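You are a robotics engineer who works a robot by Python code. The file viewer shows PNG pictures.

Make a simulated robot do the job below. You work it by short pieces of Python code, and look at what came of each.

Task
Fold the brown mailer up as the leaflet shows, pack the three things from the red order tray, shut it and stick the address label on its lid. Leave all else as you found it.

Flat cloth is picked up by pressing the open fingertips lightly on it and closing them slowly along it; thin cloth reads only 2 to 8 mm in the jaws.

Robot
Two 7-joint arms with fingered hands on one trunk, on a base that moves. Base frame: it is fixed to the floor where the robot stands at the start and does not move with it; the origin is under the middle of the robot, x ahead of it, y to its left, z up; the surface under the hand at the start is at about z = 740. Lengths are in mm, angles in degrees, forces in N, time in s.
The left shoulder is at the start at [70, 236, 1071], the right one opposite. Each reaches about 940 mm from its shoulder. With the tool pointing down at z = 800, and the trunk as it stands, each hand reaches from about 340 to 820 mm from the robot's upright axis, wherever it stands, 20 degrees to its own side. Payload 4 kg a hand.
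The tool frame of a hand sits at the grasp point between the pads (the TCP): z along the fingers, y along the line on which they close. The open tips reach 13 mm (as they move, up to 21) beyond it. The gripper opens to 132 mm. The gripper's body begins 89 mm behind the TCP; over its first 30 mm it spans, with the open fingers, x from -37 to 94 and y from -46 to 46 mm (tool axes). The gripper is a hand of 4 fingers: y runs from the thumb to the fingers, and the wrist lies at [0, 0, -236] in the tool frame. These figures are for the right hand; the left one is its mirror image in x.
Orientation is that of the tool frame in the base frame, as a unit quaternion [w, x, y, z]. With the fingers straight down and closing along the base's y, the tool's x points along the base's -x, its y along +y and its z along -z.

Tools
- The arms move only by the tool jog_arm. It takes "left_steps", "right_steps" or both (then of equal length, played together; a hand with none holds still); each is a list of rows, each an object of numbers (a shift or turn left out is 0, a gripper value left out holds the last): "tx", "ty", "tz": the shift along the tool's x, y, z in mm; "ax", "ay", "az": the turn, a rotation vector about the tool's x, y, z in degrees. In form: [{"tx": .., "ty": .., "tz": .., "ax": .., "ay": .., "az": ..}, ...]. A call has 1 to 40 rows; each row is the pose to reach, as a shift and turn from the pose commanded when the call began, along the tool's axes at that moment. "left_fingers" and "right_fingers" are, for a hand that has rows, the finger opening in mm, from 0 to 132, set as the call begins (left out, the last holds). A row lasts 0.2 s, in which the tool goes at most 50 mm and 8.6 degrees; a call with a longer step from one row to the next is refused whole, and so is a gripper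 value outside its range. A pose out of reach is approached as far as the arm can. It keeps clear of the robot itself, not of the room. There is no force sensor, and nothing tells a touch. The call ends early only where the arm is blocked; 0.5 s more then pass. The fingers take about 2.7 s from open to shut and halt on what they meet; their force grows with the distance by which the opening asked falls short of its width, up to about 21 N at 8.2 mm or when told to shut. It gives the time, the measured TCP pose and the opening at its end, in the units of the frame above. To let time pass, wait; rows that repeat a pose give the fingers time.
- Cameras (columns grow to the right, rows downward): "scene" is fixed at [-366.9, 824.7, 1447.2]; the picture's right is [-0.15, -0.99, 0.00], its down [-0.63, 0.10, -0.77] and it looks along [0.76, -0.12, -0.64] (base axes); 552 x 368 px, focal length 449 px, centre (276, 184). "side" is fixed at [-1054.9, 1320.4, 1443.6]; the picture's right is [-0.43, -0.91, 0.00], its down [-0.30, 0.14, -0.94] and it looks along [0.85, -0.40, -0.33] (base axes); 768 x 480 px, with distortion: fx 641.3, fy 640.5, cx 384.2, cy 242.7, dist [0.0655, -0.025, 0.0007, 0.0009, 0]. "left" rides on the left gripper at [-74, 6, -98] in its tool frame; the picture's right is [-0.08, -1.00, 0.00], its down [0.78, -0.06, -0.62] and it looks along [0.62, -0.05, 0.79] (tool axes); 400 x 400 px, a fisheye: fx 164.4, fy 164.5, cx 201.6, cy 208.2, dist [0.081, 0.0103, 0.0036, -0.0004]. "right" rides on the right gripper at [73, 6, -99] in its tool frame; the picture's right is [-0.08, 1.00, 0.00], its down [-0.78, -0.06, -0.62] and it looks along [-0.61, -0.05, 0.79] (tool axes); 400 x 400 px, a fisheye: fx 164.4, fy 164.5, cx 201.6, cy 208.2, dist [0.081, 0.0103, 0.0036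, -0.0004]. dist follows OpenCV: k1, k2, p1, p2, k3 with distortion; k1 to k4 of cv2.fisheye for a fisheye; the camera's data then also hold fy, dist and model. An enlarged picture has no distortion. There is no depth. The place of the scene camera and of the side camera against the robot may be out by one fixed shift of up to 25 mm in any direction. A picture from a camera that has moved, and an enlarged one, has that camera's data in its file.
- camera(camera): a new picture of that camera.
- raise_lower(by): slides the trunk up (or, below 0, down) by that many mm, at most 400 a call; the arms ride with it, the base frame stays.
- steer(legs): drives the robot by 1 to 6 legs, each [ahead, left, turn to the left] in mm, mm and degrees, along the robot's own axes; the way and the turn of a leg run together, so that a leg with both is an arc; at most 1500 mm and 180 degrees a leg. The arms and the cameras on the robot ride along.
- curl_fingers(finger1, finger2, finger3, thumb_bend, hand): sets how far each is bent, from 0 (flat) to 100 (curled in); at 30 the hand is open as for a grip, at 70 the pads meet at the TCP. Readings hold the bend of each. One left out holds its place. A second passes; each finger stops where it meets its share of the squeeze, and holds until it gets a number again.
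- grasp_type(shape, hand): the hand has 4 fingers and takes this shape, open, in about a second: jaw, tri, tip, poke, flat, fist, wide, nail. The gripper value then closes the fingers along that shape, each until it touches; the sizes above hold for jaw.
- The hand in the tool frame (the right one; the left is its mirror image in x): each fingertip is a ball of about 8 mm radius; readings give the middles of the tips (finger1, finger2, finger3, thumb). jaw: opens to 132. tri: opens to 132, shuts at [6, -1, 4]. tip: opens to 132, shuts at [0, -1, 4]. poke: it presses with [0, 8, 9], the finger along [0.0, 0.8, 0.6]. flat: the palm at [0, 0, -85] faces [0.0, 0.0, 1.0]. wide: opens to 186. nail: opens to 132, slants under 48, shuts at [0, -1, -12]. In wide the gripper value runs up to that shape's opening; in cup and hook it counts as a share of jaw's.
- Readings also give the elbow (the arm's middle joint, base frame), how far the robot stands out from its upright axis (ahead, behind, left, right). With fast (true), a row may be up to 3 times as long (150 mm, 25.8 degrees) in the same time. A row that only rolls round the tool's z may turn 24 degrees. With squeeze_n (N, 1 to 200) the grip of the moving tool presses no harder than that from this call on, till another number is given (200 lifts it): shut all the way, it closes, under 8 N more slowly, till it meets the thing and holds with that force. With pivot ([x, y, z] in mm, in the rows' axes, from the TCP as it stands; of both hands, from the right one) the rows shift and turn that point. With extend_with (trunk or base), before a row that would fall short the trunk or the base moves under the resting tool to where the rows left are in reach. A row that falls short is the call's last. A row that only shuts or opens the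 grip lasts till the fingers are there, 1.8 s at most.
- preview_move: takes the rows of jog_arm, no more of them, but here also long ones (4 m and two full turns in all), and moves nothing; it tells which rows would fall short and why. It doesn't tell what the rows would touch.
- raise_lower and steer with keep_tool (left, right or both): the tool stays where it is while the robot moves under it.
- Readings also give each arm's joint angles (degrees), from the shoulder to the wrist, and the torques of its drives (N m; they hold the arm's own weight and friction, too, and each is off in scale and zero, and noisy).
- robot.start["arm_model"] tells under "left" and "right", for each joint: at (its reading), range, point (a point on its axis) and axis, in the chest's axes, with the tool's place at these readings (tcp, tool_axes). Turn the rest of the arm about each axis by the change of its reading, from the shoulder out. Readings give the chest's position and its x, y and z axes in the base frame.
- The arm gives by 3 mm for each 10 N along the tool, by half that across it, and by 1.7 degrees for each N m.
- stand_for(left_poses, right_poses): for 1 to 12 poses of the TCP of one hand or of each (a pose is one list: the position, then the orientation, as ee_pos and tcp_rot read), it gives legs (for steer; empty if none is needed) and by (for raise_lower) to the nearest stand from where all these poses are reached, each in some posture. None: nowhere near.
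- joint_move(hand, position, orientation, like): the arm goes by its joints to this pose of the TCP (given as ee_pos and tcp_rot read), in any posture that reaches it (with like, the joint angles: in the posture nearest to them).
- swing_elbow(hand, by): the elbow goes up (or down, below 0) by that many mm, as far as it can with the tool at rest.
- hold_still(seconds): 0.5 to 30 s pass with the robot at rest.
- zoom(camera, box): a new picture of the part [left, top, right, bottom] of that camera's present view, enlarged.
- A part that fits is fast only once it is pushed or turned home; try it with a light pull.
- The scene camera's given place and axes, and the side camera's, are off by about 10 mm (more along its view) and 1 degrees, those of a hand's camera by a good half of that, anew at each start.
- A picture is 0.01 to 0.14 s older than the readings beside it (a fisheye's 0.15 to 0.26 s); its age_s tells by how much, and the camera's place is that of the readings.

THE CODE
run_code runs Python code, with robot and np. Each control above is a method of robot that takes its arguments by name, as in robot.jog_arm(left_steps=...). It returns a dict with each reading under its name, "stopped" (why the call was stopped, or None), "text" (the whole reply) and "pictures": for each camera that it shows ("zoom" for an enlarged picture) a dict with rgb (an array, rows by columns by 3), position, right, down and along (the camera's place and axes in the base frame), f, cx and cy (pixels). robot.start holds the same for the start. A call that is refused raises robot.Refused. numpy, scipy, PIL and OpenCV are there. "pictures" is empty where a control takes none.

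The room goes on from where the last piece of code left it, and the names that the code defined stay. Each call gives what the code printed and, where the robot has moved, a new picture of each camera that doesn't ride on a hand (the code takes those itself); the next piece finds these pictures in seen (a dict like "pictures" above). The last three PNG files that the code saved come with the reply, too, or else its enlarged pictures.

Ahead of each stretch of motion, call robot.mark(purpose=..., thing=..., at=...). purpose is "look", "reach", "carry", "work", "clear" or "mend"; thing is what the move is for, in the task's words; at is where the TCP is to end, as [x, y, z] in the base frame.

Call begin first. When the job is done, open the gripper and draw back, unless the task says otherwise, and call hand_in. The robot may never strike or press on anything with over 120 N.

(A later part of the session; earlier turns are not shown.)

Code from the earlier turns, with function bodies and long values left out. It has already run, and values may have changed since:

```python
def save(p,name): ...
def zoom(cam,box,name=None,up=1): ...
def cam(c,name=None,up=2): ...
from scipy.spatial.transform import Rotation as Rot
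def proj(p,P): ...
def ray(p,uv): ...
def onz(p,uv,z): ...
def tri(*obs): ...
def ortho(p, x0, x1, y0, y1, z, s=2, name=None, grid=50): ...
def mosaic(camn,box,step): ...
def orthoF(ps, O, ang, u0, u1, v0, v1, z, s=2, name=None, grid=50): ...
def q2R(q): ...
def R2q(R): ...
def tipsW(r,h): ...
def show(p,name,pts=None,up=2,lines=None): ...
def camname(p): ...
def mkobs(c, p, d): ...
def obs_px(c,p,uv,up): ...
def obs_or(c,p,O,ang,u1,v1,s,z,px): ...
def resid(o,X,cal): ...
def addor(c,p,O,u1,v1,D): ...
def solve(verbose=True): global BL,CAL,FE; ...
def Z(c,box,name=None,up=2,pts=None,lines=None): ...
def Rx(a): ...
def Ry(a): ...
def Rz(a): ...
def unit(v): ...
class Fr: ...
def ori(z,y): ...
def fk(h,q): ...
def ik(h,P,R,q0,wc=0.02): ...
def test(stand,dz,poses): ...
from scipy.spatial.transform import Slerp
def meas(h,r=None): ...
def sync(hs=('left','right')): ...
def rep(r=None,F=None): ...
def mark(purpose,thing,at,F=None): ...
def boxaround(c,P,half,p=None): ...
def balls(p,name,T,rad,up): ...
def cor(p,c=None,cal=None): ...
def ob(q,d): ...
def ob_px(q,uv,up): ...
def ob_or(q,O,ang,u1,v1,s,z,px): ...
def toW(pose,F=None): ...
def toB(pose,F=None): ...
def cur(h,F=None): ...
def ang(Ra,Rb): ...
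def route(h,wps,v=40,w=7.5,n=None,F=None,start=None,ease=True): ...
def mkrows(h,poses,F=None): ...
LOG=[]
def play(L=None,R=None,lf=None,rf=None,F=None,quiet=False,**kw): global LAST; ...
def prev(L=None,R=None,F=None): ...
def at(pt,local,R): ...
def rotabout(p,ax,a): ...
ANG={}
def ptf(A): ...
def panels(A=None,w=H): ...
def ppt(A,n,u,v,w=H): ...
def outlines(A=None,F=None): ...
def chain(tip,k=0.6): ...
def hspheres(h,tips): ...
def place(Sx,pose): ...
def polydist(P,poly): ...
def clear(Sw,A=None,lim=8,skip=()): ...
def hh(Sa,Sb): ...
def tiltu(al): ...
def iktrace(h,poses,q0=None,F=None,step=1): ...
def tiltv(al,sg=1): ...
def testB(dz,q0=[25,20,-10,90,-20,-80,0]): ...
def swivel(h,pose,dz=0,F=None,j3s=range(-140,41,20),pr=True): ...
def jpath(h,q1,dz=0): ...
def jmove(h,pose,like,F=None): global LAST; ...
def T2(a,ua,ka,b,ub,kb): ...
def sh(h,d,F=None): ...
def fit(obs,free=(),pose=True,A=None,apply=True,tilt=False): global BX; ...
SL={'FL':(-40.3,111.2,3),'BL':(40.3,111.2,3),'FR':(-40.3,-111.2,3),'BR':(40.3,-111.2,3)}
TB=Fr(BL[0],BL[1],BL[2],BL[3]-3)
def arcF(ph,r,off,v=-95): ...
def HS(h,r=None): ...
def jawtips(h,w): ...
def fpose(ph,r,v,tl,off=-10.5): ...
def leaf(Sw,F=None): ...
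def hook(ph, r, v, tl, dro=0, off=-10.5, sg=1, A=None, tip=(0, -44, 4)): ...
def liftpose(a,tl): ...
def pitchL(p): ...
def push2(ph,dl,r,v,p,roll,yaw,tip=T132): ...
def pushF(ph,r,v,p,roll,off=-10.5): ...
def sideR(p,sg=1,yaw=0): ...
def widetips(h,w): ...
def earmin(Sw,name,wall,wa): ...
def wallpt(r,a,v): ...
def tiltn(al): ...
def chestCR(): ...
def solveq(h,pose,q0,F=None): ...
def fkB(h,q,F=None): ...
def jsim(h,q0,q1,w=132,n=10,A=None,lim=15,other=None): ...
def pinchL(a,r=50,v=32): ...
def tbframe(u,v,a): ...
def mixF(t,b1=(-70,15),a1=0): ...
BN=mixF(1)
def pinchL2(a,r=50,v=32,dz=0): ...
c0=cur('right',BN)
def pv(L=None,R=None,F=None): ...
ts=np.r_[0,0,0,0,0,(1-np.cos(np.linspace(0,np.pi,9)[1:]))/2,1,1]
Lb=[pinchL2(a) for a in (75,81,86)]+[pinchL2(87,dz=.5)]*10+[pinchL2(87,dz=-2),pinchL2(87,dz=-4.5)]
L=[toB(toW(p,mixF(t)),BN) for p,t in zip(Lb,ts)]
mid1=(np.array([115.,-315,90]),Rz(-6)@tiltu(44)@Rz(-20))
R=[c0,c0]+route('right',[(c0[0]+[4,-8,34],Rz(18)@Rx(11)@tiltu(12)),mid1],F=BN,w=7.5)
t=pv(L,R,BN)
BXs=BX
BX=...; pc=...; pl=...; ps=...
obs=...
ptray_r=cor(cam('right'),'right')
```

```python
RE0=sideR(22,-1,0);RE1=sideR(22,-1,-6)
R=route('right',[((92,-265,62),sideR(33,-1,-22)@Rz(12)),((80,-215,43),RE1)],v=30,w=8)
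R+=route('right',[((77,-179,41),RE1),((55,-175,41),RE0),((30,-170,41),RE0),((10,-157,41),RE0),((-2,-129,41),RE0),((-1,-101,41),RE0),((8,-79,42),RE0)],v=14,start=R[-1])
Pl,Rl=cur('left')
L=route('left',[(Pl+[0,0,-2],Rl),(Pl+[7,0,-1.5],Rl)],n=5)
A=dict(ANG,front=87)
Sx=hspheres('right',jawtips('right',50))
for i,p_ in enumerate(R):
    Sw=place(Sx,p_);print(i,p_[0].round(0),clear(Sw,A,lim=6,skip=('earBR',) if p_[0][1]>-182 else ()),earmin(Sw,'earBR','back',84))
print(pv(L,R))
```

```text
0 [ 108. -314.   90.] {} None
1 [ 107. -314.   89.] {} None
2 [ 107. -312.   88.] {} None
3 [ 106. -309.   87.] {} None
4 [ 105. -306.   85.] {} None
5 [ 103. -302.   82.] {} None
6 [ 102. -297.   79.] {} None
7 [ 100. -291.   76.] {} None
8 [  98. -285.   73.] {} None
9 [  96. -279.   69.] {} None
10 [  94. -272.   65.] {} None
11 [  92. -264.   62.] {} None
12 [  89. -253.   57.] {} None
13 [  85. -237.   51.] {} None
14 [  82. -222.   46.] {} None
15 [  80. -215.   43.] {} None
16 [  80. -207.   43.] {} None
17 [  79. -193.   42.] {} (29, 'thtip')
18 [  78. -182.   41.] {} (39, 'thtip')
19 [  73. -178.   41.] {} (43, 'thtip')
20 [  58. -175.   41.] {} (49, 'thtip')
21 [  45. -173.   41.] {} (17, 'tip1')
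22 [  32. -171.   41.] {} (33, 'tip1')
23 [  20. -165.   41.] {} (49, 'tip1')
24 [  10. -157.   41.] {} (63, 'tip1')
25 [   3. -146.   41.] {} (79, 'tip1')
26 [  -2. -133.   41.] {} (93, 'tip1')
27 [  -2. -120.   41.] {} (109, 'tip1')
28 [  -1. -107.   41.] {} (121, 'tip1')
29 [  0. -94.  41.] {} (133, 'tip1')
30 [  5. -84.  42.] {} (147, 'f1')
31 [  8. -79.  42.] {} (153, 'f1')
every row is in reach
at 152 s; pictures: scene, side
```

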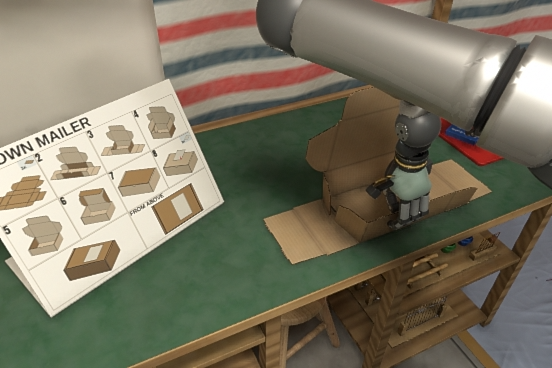

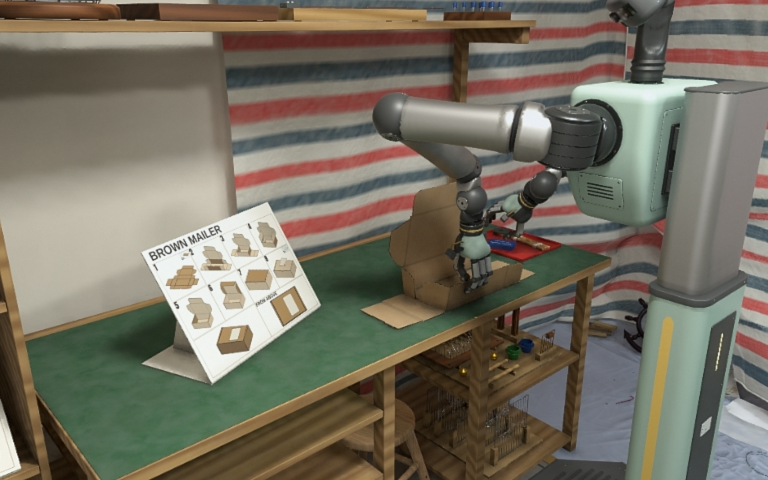

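```python
def overtray(Sw,F=None):
    T=TB.b((F or BX).w(Sw[:,:3]));k=(T[:,1]-Sw[:,3]<-298)&(T[:,0]+Sw[:,3]>-50)
    return round(float((T[k,2]-Sw[k,3]).min()),0) if k.any() else None
R[-1]=(np.array([6,-80,42.]),RE0);R[-2]=(np.array([4,-85,42.]),RE0)
hs=[overtray(place(Sx,p_)) for p_ in R];print(hs)
if min(h for h in hs if h is not None)>30:
    mark('work','back right ear of the mailer',R[-1][0])
    play(L=L,R=R)
    pr=cor(cam('right'),'right');show(pr,'b.png',None,2)
    ps=Z('side',[380,200,540,335],'c.png',1.3)
```

```text
[56.0, 56.0, 56.0, 56.0, 62.0, 74.0, 66.0, 58.0, 50.0, 47.0, 37.0, 32.0, 34.0, 38.0, 42.0, 41.0, 40.0, 39.0, 39.0, 54.0, 54.0, 54.0, 54.0, 54.0, 54.0, 71.0, 80.0, 80.0, 82.0, 83.0, 83.0, 83.0]
left tcp [-82.9  31.7  53.7] err [-0.5  0.1  3.9] [ 0.   0.2 -0. ] w 1.0 q [  98   30 -126  122  -54  -12   -4] elb [-98. 301. 515.]
   tips [[-88.3, 54.0, 46.8], [-88.6, 31.3, 48.7], [-89.7, 8.9, 51.4], [-73.7, 31.3, 51.9]]
right tcp [  6.2 -80.5  41.8] err [ 0.2 -0.5 -0.2] [ 0.2  0.1 -0.1] w 49.4 q [ 33  37 -57  86 -46  21 114] elb [-228. -515.  254.]
   tips [[38.4, -68.1, 61.1], [38.5, -75.6, 40.0], [38.3, -84.7, 18.9], [-28.4, -76.8, 40.8]]
at 159 s; pictures: scene, side, b.png, c.png
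```

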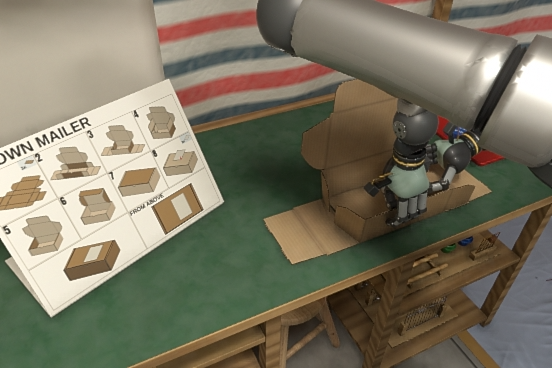

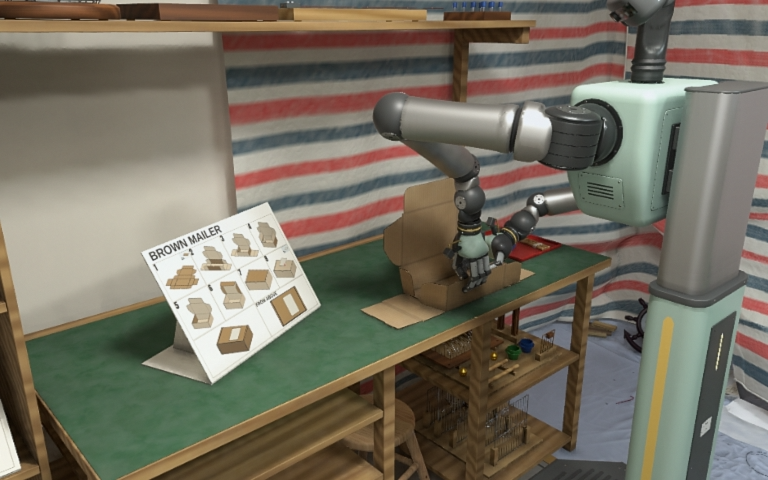

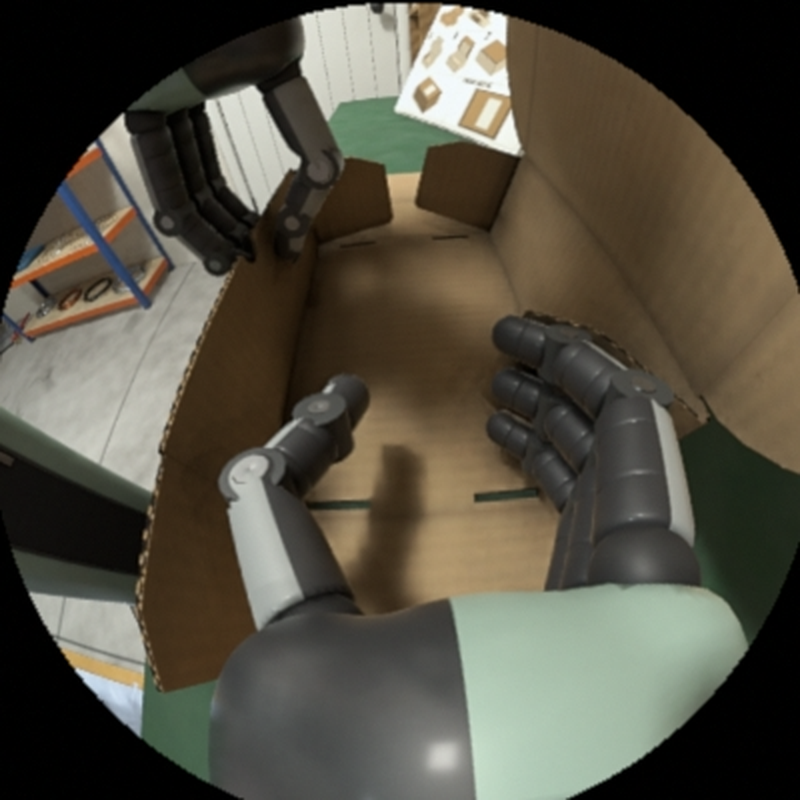

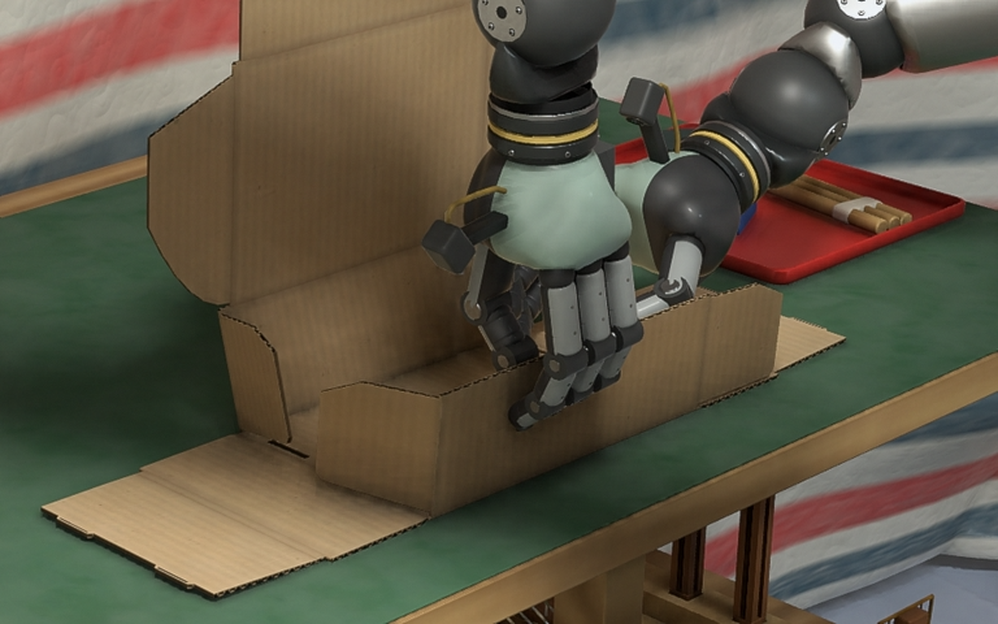

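```python
R=route('right',[((2,-140,42),RE0),((-4,-196,43),RE0),((-28,-215,43),RE0),((-56,-210,42),RE0),((-63,-190,42),RE0)],v=22)
R+=route('right',[((-59,-175,42),RE0),((-35,-173,42),RE0),((-9,-159,42),RE0),((4,-130,42),RE0),((3,-101,42),RE0),((-5,-77,42),RE0)],v=14,start=R[-1])
A=dict(ANG,front=86,back=78,earBR=73)
for i,p_ in enumerate(R):
    Sw=place(Sx,p_);print(i,p_[0].round(0),clear(Sw,A,lim=6),earmin(Sw,'earFR','front',86))
t=pv(None,R);print(t)
```

```text
0 [  6. -88.  42.] {'earBR': ('f3', -10.6)} (131, 'thtip')
1 [   5. -106.   42.] {'earBR': ('f2', -11.2)} (115, 'thtip')
2 [   3. -127.   42.] {'earBR': ('f1', -8.0)} (91, 'thtip')
3 [   1. -147.   42.] {'earBR': ('tip1', -6.2)} (67, 'thtip')
4 [  -0. -169.   42.] {} (49, 'thtip')
5 [  -3. -190.   43.] {} None
6 [ -11. -207.   43.] {} None
7 [ -31. -215.   43.] {} None
8 [ -53. -211.   42.] {} None
9 [ -61. -200.   42.] {} None
10 [ -63. -190.   42.] {} (41, 'tip1')
11 [ -62. -183.   42.] {} (49, 'tip1')
12 [ -58. -175.   42.] {'earFR': ('thtip', 4.0)} (55, 'tip1')
13 [ -45. -174.   42.] {'earFR': ('thtip', -9.0)} (9, 'thtip')
14 [ -31. -172.   42.] {'earFR': ('th', -10.6)} (23, 'thtip')
15 [ -18. -166.   42.] {'earFR': ('th', -1.9)} (39, 'thtip')
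16 [  -8. -158.   42.] {'earFR': ('th', 6.0), 'earBR': ('tip1', 1.2)} (53, 'thtip')
17 [  -1. -146.   42.] {'earBR': ('tip1', -7.6)} (67, 'thtip')
18 [   4. -133.   42.] {'earBR': ('f1', -10.1)} (83, 'thtip')
19 [   4. -120.   42.] {'earBR': ('f1', -7.7)} (99, 'thtip')
20 [   3. -106.   42.] {'earBR': ('f2', -11.4)} (115, 'thtip')
21 [  2. -93.  42.] {'earBR': ('f2', -9.3)} (129, 'thtip')
22 [ -3. -82.  42.] {'earBR': ('f3', -11.3)} (145, 'th')
23 [ -5. -77.  42.] {'earBR': ('f2', -10.3)} (153, 'th')
every row is in reach
at 159 s; pictures: scene, side
```

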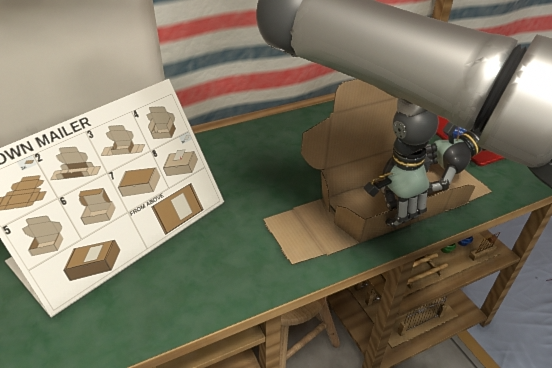

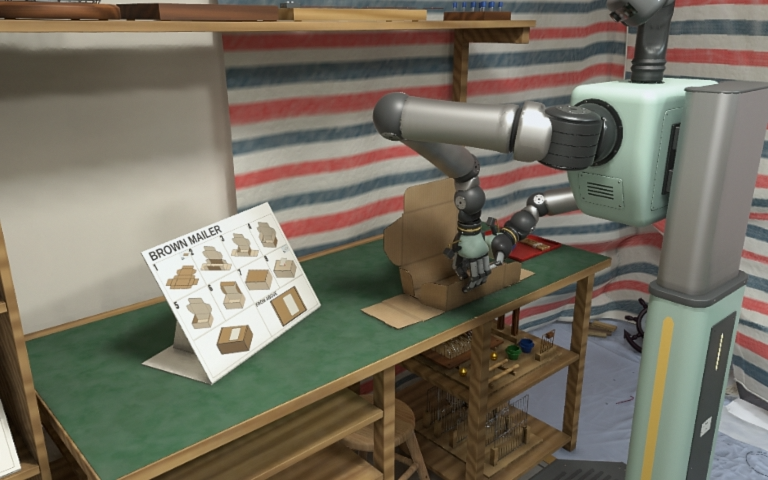

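```python
R=R[:21]+[(np.array([1,-93,42.]),RE0),(np.array([-1,-86,42.]),RE0)]
mark('work','front right ear of the mailer',R[-1][0])
play(R=R)
pr=cor(cam('right'),'right');show(pr,'b.png',None,2)
ps=Z('side',[380,200,540,335],'c.png',1.3)
```

```text
left tcp [-81.7  31.4  52.4] err [ 0.6 -0.2  2.6] [0.1 0.1 0.1] w 0.0 q [  98   30 -126  122  -54  -12   -3] elb [-94. 300. 513.]
   tips [[-88.7, 53.9, 44.5], [-87.4, 30.9, 47.4], [-86.4, 8.8, 49.5], [-72.6, 31.0, 50.6]]
right tcp [ -1.9 -88.1  42.7] err [-0.9 -2.1  0.7] [ 0.2  0.1 -0.1] w 49.3 q [ 32  39 -57  88 -45  21 114] elb [-237. -520.  255.]
   tips [[32.4, -73.5, 61.5], [30.4, -83.1, 40.9], [30.1, -92.2, 19.8], [-36.5, -84.3, 41.7]]
at 164 s; pictures: scene, side, b.png, c.png
```

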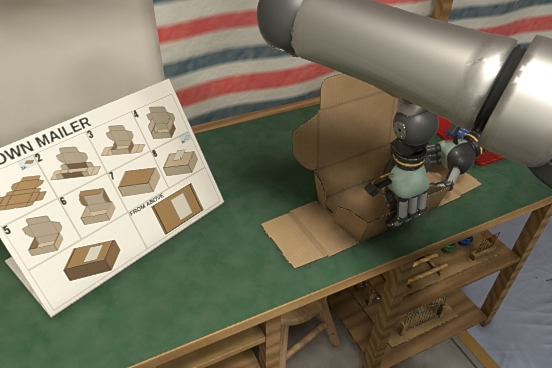

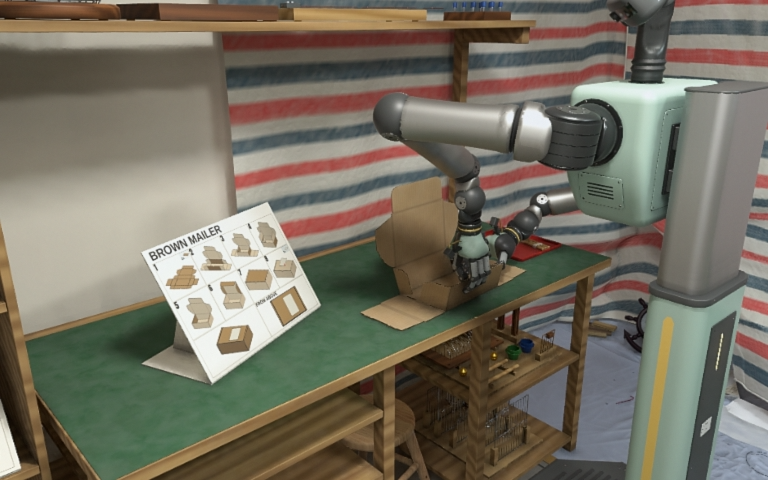

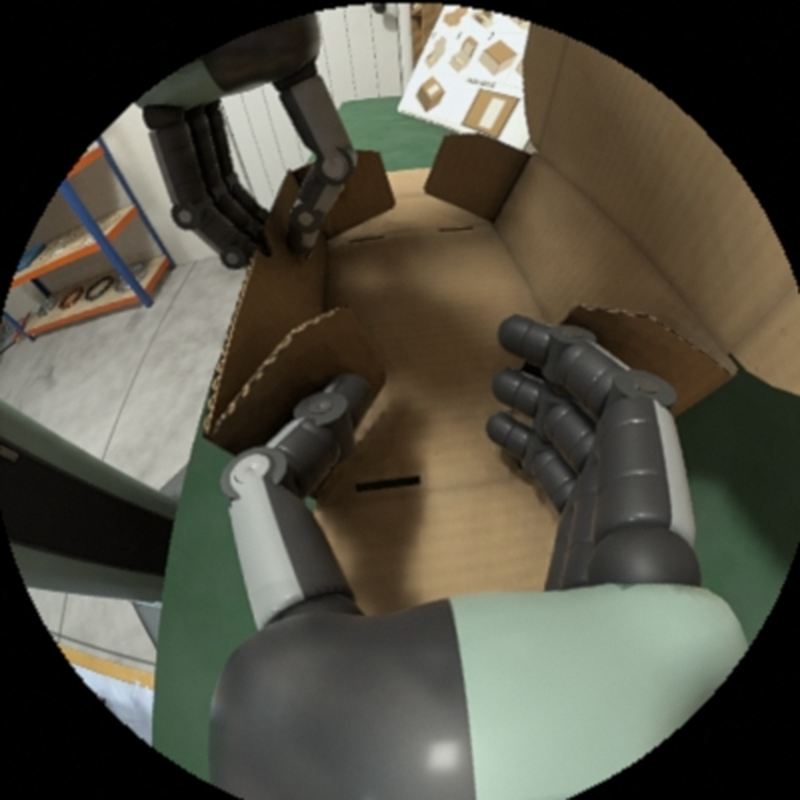

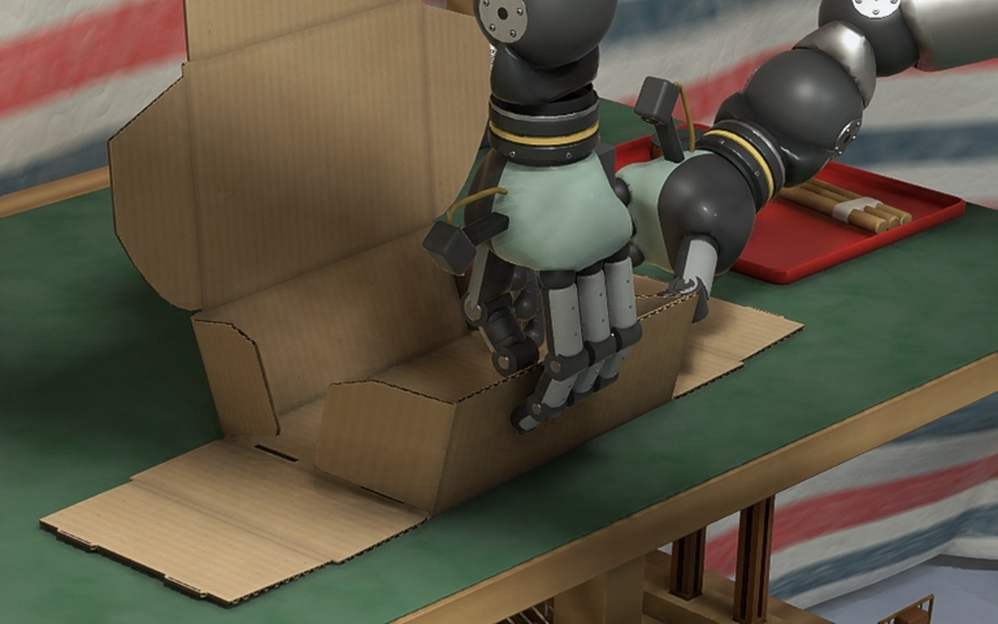

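```python
obs=[(ps,(229,603),1.3,'innerL',(-70.3,271.4,3)),(ps,(40,521),1.3,'innerL',(70.3,271.4,3)),(ps,(803,325),1.3,'innerR',(-70.3,-271.4,3)),(ps,(277,453),1.3,'base',SL['BL']),
(ps,(332,384),1.3,'earFL',(-133,186,1.5)),(ps,(456,403),1.3,'front',(-149.5,115,1.5)),(ps,(192,318),1.3,'back',(149.5,115,1.5)),(ps,(256,345),1.3,'earBL',(133,186,1.5)),(ps,(698,294),1.3,'front',(-149.5,-115,1.5)),
(ps,(110,142),1.3,'dustL',(270,172,1.5)),(ps,(185,64),1.3,'lid',(297,106,1.5)),
(pr,(388,484),2,'base',SL['FR']),(pr,(456,229),2,'base',SL['BL']),(pr,(367,239),2,'base',SL['FL']),(pr,(205,434),2,'front',(-149.5,-115,1.5)),(pr,(735,372),2,'back',(149.5,-115,1.5)),(pr,(344,307),2,'earFR',(-133,-186,1.5)),(pr,(578,306),2,'earBR',(133,-186,1.5))]
ANG.update(earFR=135,earBR=120)
fit(obs,free=('front','back','earFL','earBL','earFR','earBR','lid'))
rep()
```

```text
res [1.2 1.5 0.2 1.  0.7 1.  0.5 0.4 0.1 1.2 3.  0.6 1.  0.6 2.2 1.7 0.4 1. ]
box in table frame [-50.   21.7   0. ] 4.13  {'front': 77.7, 'back': 68.4, 'earFL': 72.8, 'earBL': 72.0, 'earFR': 144.4, 'earBR': 116.8, 'lid': 16.3}
left tcp [-89.7  32.   52.4] err [ 0.6 -0.3  2.6] [0.1 0.1 0.1] w 0.0 q [  98   30 -126  122  -54  -12   -3] elb [-81. 300. 513.]
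   tips [[-94.9, 55.0, 44.5], [-95.4, 31.9, 47.4], [-96.1, 9.8, 49.5], [-80.6, 30.9, 50.6]]
right tcp [-19.7 -93.5  42.7] err [-1.1 -2.   0.7] [ 0.2  0.1 -0.1] w 49.3 q [ 32  39 -57  88 -45  21 114] elb [-289. -506.  255.]
   tips [[15.6, -81.7, 61.5], [12.9, -91.1, 40.9], [11.9, -100.2, 19.8], [-53.9, -87.0, 41.7]]
at 164 s; pictures: none, as the robot has not moved
```

```python
RE0=sideR(22,-1,0)
R=route('right',[((-14,-135,42),RE0),((8,-164,41),RE0),((55,-163,39),RE0),((80,-140,38),RE0),((81,-113,38),RE0)],v=24)
R+=route('right',[((72,-108,38),RE0),((50,-108,39),RE0)],v=9,start=R[-1])
A=dict(ANG,front=80,back=71,earBR=73,earFR=82)
for i,p_ in enumerate(R):
    Sw=place(Sx,p_);print(i,p_[0].round(0),clear(Sw,A,lim=6))
print(clear(place(Sx,R[-1]),dict(A,back=92),lim=6),clear(place(Sx,R[-1]),dict(A,back=95),lim=6))
Pl,Rl=cur('left')
L=[(Pl,Rl)]*3+route('left',[(Pl+[0,0,-1.5],Rl),(Pl+[9,0,-0.5],Rl)],n=5)
print(pv(L,R))
```

```text
0 [ -18. -101.   42.] {'front': ('th', 2.1), 'earFR': ('th', -11.6), 'earBR': ('f3', -10.9)}
1 [ -17. -120.   42.] {'earFR': ('thtip', -7.2), 'earBR': ('f2', -10.0)}
2 [ -12. -141.   42.] {'earBR': ('f1', -9.7)}
3 [   2. -162.   41.] {'earBR': ('tip1', 5.8)}
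4 [  21. -164.   40.] {}
5 [  45. -163.   39.] {'sideR': ('tip3', 5.3)}
6 [  65. -159.   39.] {}
7 [  80. -141.   38.] {'earBR': ('thtip', -0.8)}
8 [  81. -123.   38.] {'earBR': ('th', -9.7)}
9 [  81. -113.   38.] {'earBR': ('th', -12.0), 'dustR': ('cam', 1.0)}
10 [  79. -111.   38.] {'back': ('tip1', 5.9), 'earBR': ('th', -10.6), 'dustR': ('cam', 1.6)}
11 [  73. -108.   38.] {'back': ('tip1', 0.8), 'earBR': ('th', -12.3), 'dustR': ('cam', 4.8)}
12 [  66. -108.   38.] {'back': ('tip1', -5.6), 'lid': ('f1', 2.6), 'earBR': ('th', -7.0), 'dustR': ('f1', 5.7)}
13 [  59. -108.   38.] {'back': ('f1', -7.8), 'lid': ('f1', 0.2), 'earBR': ('f1', -1.7), 'dustR': ('f1', 1.1)}
14 [  53. -108.   39.] {'back': ('f1', -8.3), 'lid': ('f1', -1.9), 'earFR': ('th', 2.4), 'earBR': ('f1', -6.8), 'dustR': ('f1', -1.7)}
15 [  50. -108.   39.] {'back': ('f2', -9.9), 'lid': ('f1', -1.4), 'earFR': ('th', -0.6), 'earBR': ('f1', -8.0), 'dustR': ('f1', -1.9)}
{'back': ('tip3', -2.0), 'earFR': ('th', -0.6), 'earBR': ('th', -4.4), 'dustR': ('cam', -9.3)} {'back': ('tip3', -1.3), 'earFR': ('th', -0.6), 'earBR': ('th', -7.2), 'dustR': ('cam', -3.8)}
every row is in reach
at 164 s; pictures: scene, side
```

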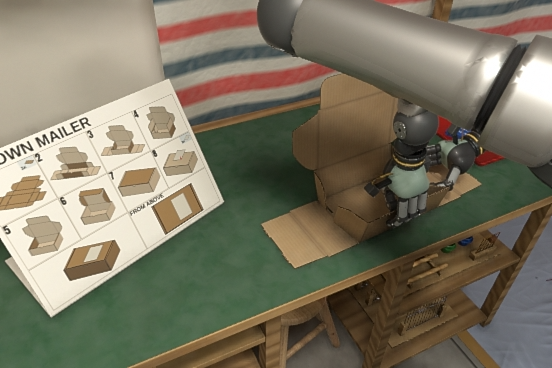

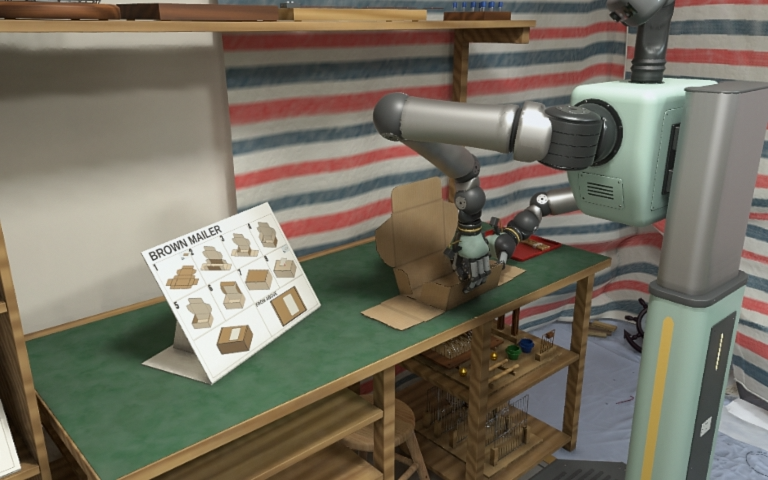

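```python
RE2=sideR(14,-1,0)
R=route('right',[((-14,-135,42),RE0),((8,-164,41),sideR(19,-1,0)),((55,-163,41),sideR(15,-1,0)),((80,-140,40),RE2),((81,-115,40),RE2)],v=24)
R+=route('right',[((72,-110,40),RE2),((50,-110,40),RE2)],v=9,start=R[-1])
print(clear(place(Sx,R[-1]),dict(A,back=92),lim=6),[overtray(place(Sx,p_)) for p_ in R])
t=pv(L,R);print(t)
if 'every row' in t:
    mark('work','back wall of the mailer, upright again',R[-1][0])
    play(L=L,R=R)
    pr=cor(cam('right'),'right');show(pr,'b.png',None,2)
    ps=Z('side',[380,200,540,335],'c.png',1.3)
```

```text
{'back': ('tip3', -2.0), 'earFR': ('th', 0.2), 'earBR': ('th', -4.4), 'dustR': ('cam', 5.8)} [83.0, 81.0, 80.0, 65.0, 45.0, 41.0, 51.0, 49.0, 50.0, 50.0, 50.0, 50.0, 50.0, 50.0, 50.0, 50.0]
every row is in reach
left tcp [-82.   32.5  54.7] err [-0.7  0.3  5.4] [0.1 0.2 0.2] w 1.7 q [  98   30 -125  121  -54  -11   -4] elb [-81. 300. 513.]
   tips [[-86.5, 56.0, 47.8], [-86.8, 32.5, 49.8], [-88.1, 9.3, 52.5], [-72.3, 32.1, 54.1]]
right tcp [  52.1 -110.4   40.7] err [ 2.1 -0.4  0.7] [-0.1 -0.1  0.1] w 50.9 q [ 46  28 -66  57 -54  44 101] elb [-212. -455.  276.]
   tips [[85.2, -99.8, 61.4], [84.4, -105.2, 39.7], [84.2, -111.4, 17.5], [17.0, -106.6, 39.6]]
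at 167 s; pictures: scene, side, b.png, c.png
```

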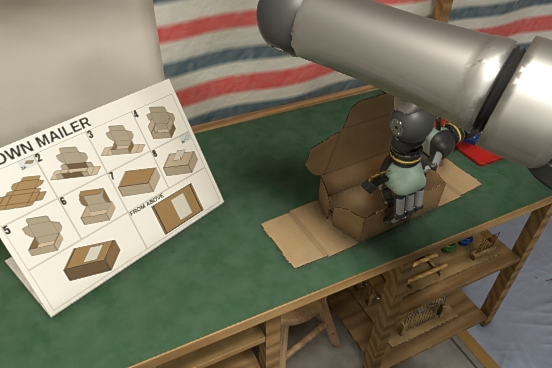

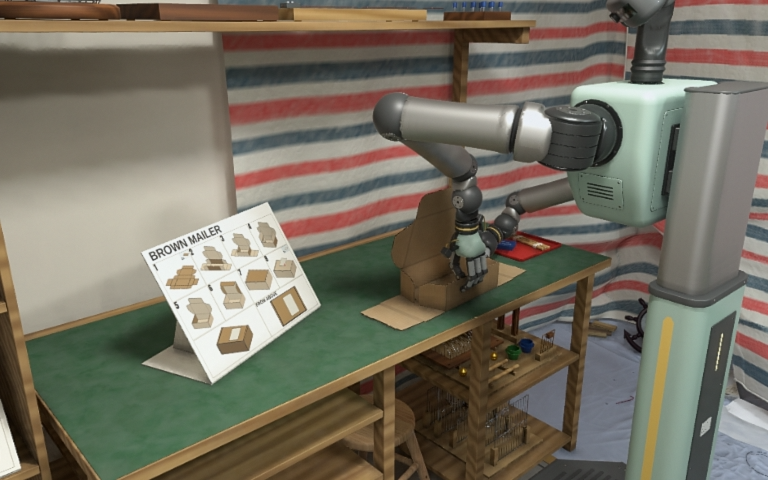

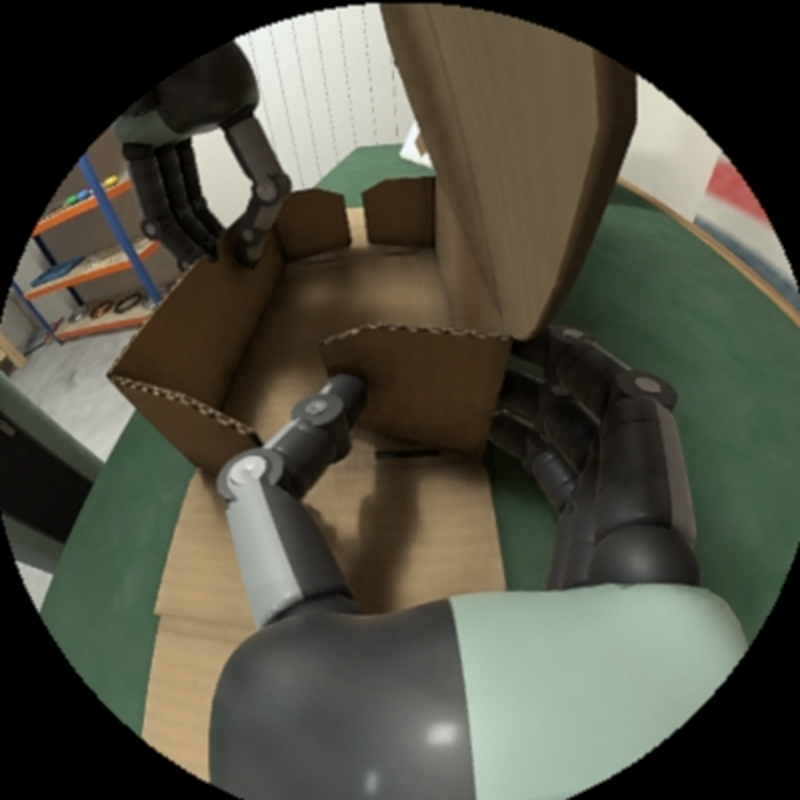

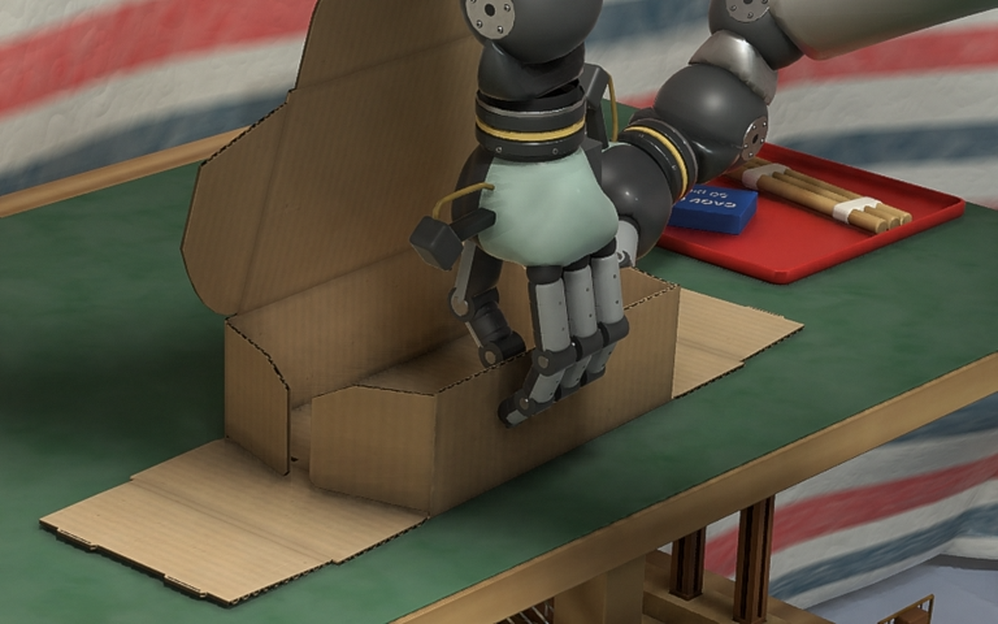

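```python
def pitchR(p,tilt=0,yaw=0): return Rz(yaw)@Ry(-tilt)@ori((0,np.cos(np.radians(p)),-np.sin(np.radians(p))),(0,np.sin(np.radians(p)),np.cos(np.radians(p))))
def thumbat(pt,R,w=70): return at(pt,(0,-w/2-9.5,4),R)
BN2=tbframe(-72,35,0)
Pl,Rl=cur('left',BN2);print(Pl)
tgt=np.array([-81.5,32.5,0]);
wait=thumbat((-35,-292,17.5),pitchR(30))
R=route('right',[toB(toW((np.array([57,-165,43.]),RE2)),BN2)],F=BN2,v=24,ease=False)
mid=Rot.from_matrix(np.array([R[-1][1],wait[1]]));Rm=Slerp([0,1],mid)(.55).as_matrix()
R+=route('right',[((25,-240,72),Rm),wait],F=BN2,start=R[-1],w=8.2)
n=len(R);print(n)
L=[(Pl,Rl)]*3+route('left',[(Pl+[-3,3,6],Rl),(np.r_[tgt[:2],Pl[2]+9],Rl)],F=BN2,n=n-9)
L+=route('left',[(np.r_[tgt[:2]+[4,0],Pl[2]+57],Rl)],start=L[-1],n=6)
Sx=hspheres('right',jawtips('right',70));A=dict(ANG,front=86,back=84,earBR=73,earFR=82)
for i,p_ in enumerate(R):
    Sw=place(Sx,p_);print(i,p_[0].round(0),clear(Sw,A,lim=8),overtray(Sw,BN2))
print(pv(L,R,BN2));iktrace('right',R,F=BN2,step=4)
```

```text
[-61.47  12.99  49.39]
16
0 [  83. -138.   41.] {'earBR': ('thtip', -1.2)} 51.0
1 [  87. -156.   42.] {} 51.0
2 [  91. -174.   43.] {} 38.0
3 [  87. -179.   46.] {} 43.0
4 [  78. -189.   53.] {} 52.0
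5 [  68. -201.   59.] {} 49.0
6 [  58. -212.   65.] {} 56.0
7 [  47. -222.   69.] {} 61.0
8 [  37. -231.   71.] {} 65.0
9 [  26. -239.   72.] {} 68.0
10 [  15. -247.   72.] {} 71.0
11 [   3. -254.   70.] {} 72.0
12 [  -8. -261.   68.] {} 73.0
13 [ -20. -267.   64.] {} 100.0
14 [ -30. -271.   60.] {} None
15 [ -35. -273.   58.] {'table': ('th', 6.9)} None
every row is in reach
0 e0.0 m38 [ 49  31 -73  60 -46  47 108] [-151. -508.  280.]
4 e0.0 m39 [ 52  37 -77  64 -45  50 101] [-157. -545.  304.]
8 e0.0 m41 [ 53  50 -79  81 -43  43  76] [-192. -604.  335.]
12 e0.0 m42 [ 47  60 -74  95 -42  34  47] [-241. -643.  347.]
15 e0.0 m42 [ 39  64 -69 102 -40  28  29] [-274. -659.  348.]
at 167 s; pictures: scene, side
```

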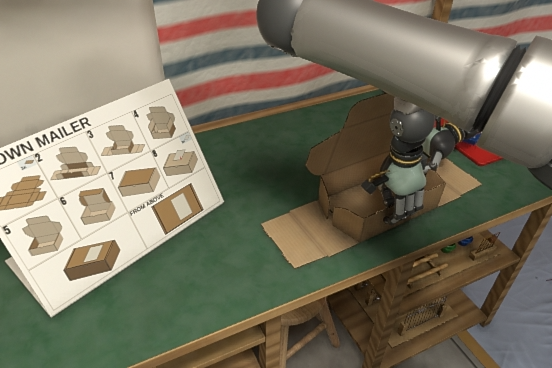

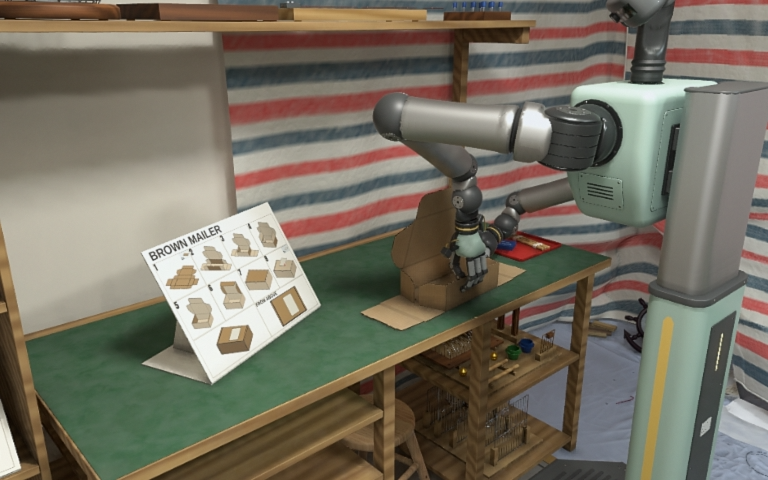

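```python
R=route('right',[toB(toW((np.array([57,-165,43.]),RE2)),BN2)],F=BN2,v=24,ease=False)
R+=route('right',[((28,-268,72),Rm),wait],F=BN2,start=R[-1],w=8.2)
L=[(Pl,Rl)]*3+route('left',[(Pl+[-3,3,6],Rl),(np.r_[tgt[:2],Pl[2]+8],Rl)],F=BN2,n=10)
L+=route('left',[(np.r_[tgt[:2]+[4,0],Pl[2]+57],Rl)],start=L[-1],n=6)
print(len(R),len(L),[overtray(place(Sx,p_),BN2) for p_ in R])
t=pv(L,R,BN2);print(t)
if 'every row' in t:
    mark('reach','right side wall of the mailer, from under its wing',R[-1][0],BN2)
    play(L=L,R=R,F=BN2,rf=70)
    BX=BN2
    pr=cor(cam('right'),'right');show(pr,'b.png',None,2)
    ps=Z('side',[360,180,560,335],'c.png',1.3)
    pc=Z('scene',[250,60,510,300],'a.png',1.3)
```

```text
16 19 [51.0, 51.0, 38.0, 43.0, 38.0, 48.0, 56.0, 54.0, 59.0, 65.0, 71.0, 72.0, 73.0, 100.0, None, None]
every row is in reach
left tcp [-77.2  30.9 106.8] err [ 0.3 -1.6  0.5] [0.2 0.2 0.1] w 0.9 q [ 105   36 -124  130  -58   -7   -1] elb [-99. 309. 547.]
   tips [[-81.9, 53.4, 99.9], [-82.0, 30.6, 101.9], [-82.6, 8.0, 103.4], [-67.5, 31.2, 106.2]]
right tcp [ -33.9 -272.6   58.9] err [1.1 0.6 0.9] [-0.1  0.1 -0.1] w 69.7 q [ 46  66 -80 101 -34  32  31] elb [-269. -649.  373.]
   tips [[-56.8, -246.7, 94.5], [-33.4, -247.2, 94.0], [-10.4, -246.5, 94.4], [-33.2, -292.2, 18.0]]
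at 172 s; pictures: scene, side, b.png, c.png, a.png
```

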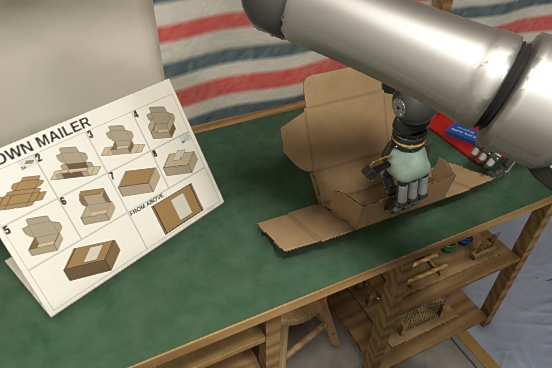

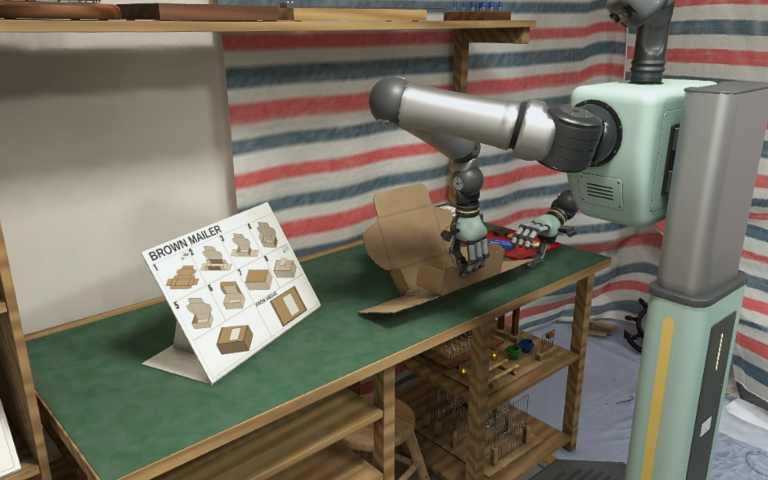

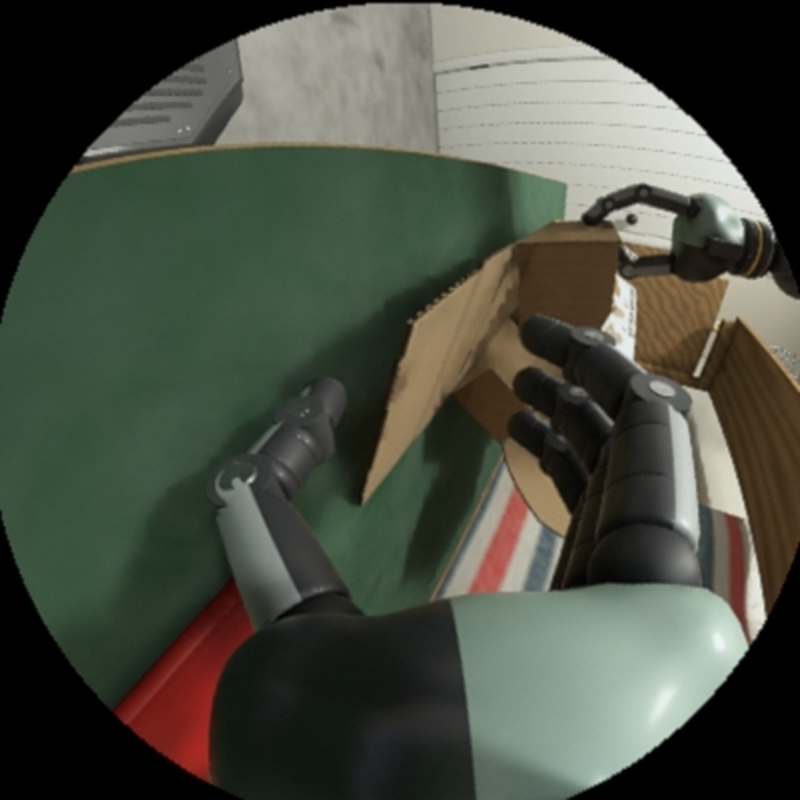

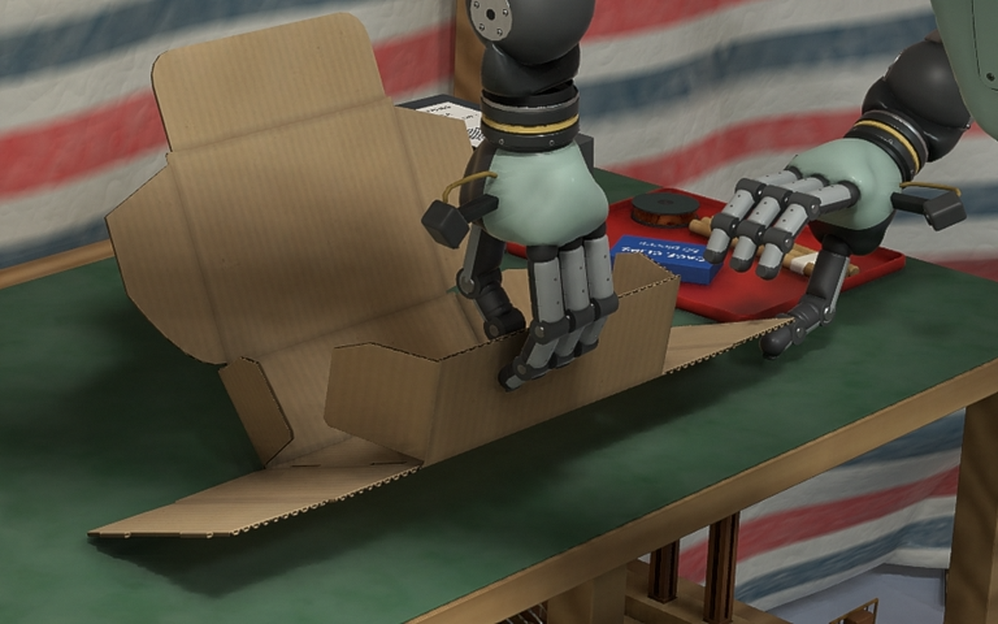

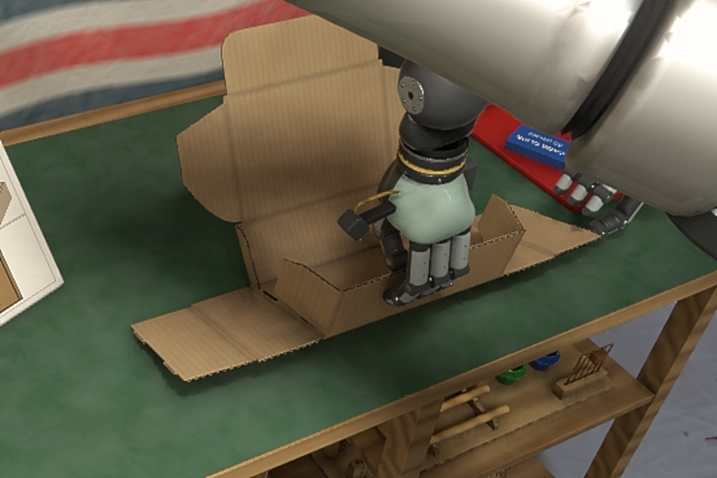

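```python
obs=[(ps,(131,534),1.3,'innerL',(-70.3,271.4,3)),(ps,(88,533),1.3,'innerL',(70.3,271.4,3)),(ps,(794,320),1.3,'innerR',(-70.3,-271.4,3)),
(ps,(333,349),1.3,'earFL',(-133,186,1.5)),(ps,(439,361),1.3,'front',(-149.5,115,1.5)),(ps,(219,368),1.3,'back',(149.5,115,1.5)),(ps,(260,364),1.3,'earBL',(133,186,1.5)),(ps,(679,276),1.3,'front',(-149.5,-115,1.5)),
(ps,(106,217),1.3,'dustL',(270,172,1.5)),(ps,(168,153),1.3,'lid',(297,106,1.5)),(ps,(616,255),1.3,'earFR',(-133,-186,1.5)),
(pr,(412,323),2,'innerR',(-70.3,-271.4,3)),(pr,(363,503),2,'innerR',(70.3,-271.4,3)),
(pc,(185,380),1.3,'innerL',(-70.3,271.4,3)),(pc,(132,326),1.3,'innerL',(70.3,271.4,3)),(pc,(601,237),1.3,'innerR',(-70.3,-271.4,3))]
ANG.update(earFR=82,earBR=73,front=68,back=80)
Ft,At=fit(obs,free=('front','back','earFL','earBL','earFR','lid','sideL','sideR'),tilt=True,apply=False)
for u in (-70,-35,0,70): print(u,BX.b(Ft.w(ppt(At,'innerR',u,-271.4,0))).round(1))
```

```text
res [40.1 10.9  2.6  7.5 10.8  2.1  1.7  5.9  2.8  3.   3.1  4.7  5.  15.   8.   2.3]
box in table frame [-59.2  34.1  22.4] -3.86 [-0.6 20.6] {'front': 55.1, 'back': 75.2, 'earFL': 77.5, 'earBL': 77.1, 'earFR': 77.4, 'lid': 11.9, 'sideL': -1.5, 'sideR': 1.2}
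-70 [ -69.7 -267.    52.9]
-35 [ -37.  -269.3   40.6]
0 [  -4.3 -271.7   28.3]
70 [  61.  -276.3    3.6]
at 172 s; pictures: none, as the robot has not moved
```

```python
Ft,At=fit(obs[1:],free=('front','back','earFL','earBL','earFR','lid','sideL','sideR'),tilt=True,apply=False)
for u in (-70,-35,0,70): print(u,BX.b(Ft.w(ppt(At,'innerR',u,-271.4,0))).round(1))
print(BX.b(Ft.w((-76,0,1.5))),BX.b(Ft.w((76,0,1.5))))
```

```text
res [1.4 0.8 0.1 0.8 1.6 0.1 0.2 1.8 2.  0.6 0.8 1.6 1.4 2.4 1. ]
box in table frame [-69.8  36.3  27.9] -0.45 [ 0.1 19.4] {'front': 63.4, 'back': 71.1, 'earFL': 71.9, 'earBL': 71.0, 'earFR': 73.4, 'lid': 13.5, 'sideL': 0.8, 'sideR': -0.3}
-70 [ -66.2 -269.6   49.8]
-35 [ -33.2 -269.9   38.2]
0 [  -0.2 -270.1   26.6]
70 [  65.8 -270.6    3.3]
[-68.95   1.77  54.52] [74.42  0.73  4.04]
at 172 s; pictures: none, as the robot has not moved
```

```python
def wingpt(b,r,u,sg=-1):
    b=np.radians(b);return np.array([u,sg*(117.8+r*np.cos(b)+10.5*np.sin(b)),1.5+r*np.sin(b)-10.5*np.cos(b)])
R=route('right',[thumbat((-35,-243,18.5),pitchR(30))],v=18)
n1=len(R)
R+=[thumbat(wingpt(b,124,-35),pitchR(30)) for b in (13,14,15,16,18)]
R+=route('right',[thumbat(wingpt(b,r,-33),pitchR(p)) for b,r,p in ((30,123,26),(45,121,20),(58,119,15),(68,117,11))],v=20,start=R[-1])
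Pl,Rl=cur('left')
L=[(Pl,Rl)]*(n1-1)+route('left',[((-80.5,32.5,70),Rl),((-80,32.5,49),Rl)],n=6)
print(n1,len(R),len(L));t=pv(L,R);print(t)
if 'every row' in t:
    mark('work','right side wall of the mailer',R[-1][0])
    play(L=L,R=R)
    pr=cor(cam('right'),'right');show(pr,'b.png',None,2)
    ps=Z('side',[360,180,560,335],'c.png',1.3)
    pl=cor(cam('left'),'left');show(pl,'a.png',None,2)
```

```text
5 17 10
every row is in reach
left tcp [-81.6  31.8  52.4] err [-1.6 -0.7  3.4] [ 0.   0.2 -0. ] w 1.5 q [  98   34 -127  126  -54  -13   -5] elb [-91. 300. 513.]
   tips [[-86.1, 54.3, 45.5], [-86.8, 31.4, 47.2], [-87.0, 8.9, 49.1], [-72.3, 31.5, 51.2]]
right tcp [ -32.7 -166.5  150.7] err [0.3 0.3 0.3] [-0.2  0.1 -0.1] w 69.9 q [ 41  61 -74 108 -21  36  42] elb [-259. -632.  345.]
   tips [[-55.6, -153.3, 192.7], [-32.2, -153.8, 192.2], [-9.2, -153.2, 192.7], [-32.0, -171.8, 105.7]]
at 176 s; pictures: scene, side, b.png, c.png, a.png
```

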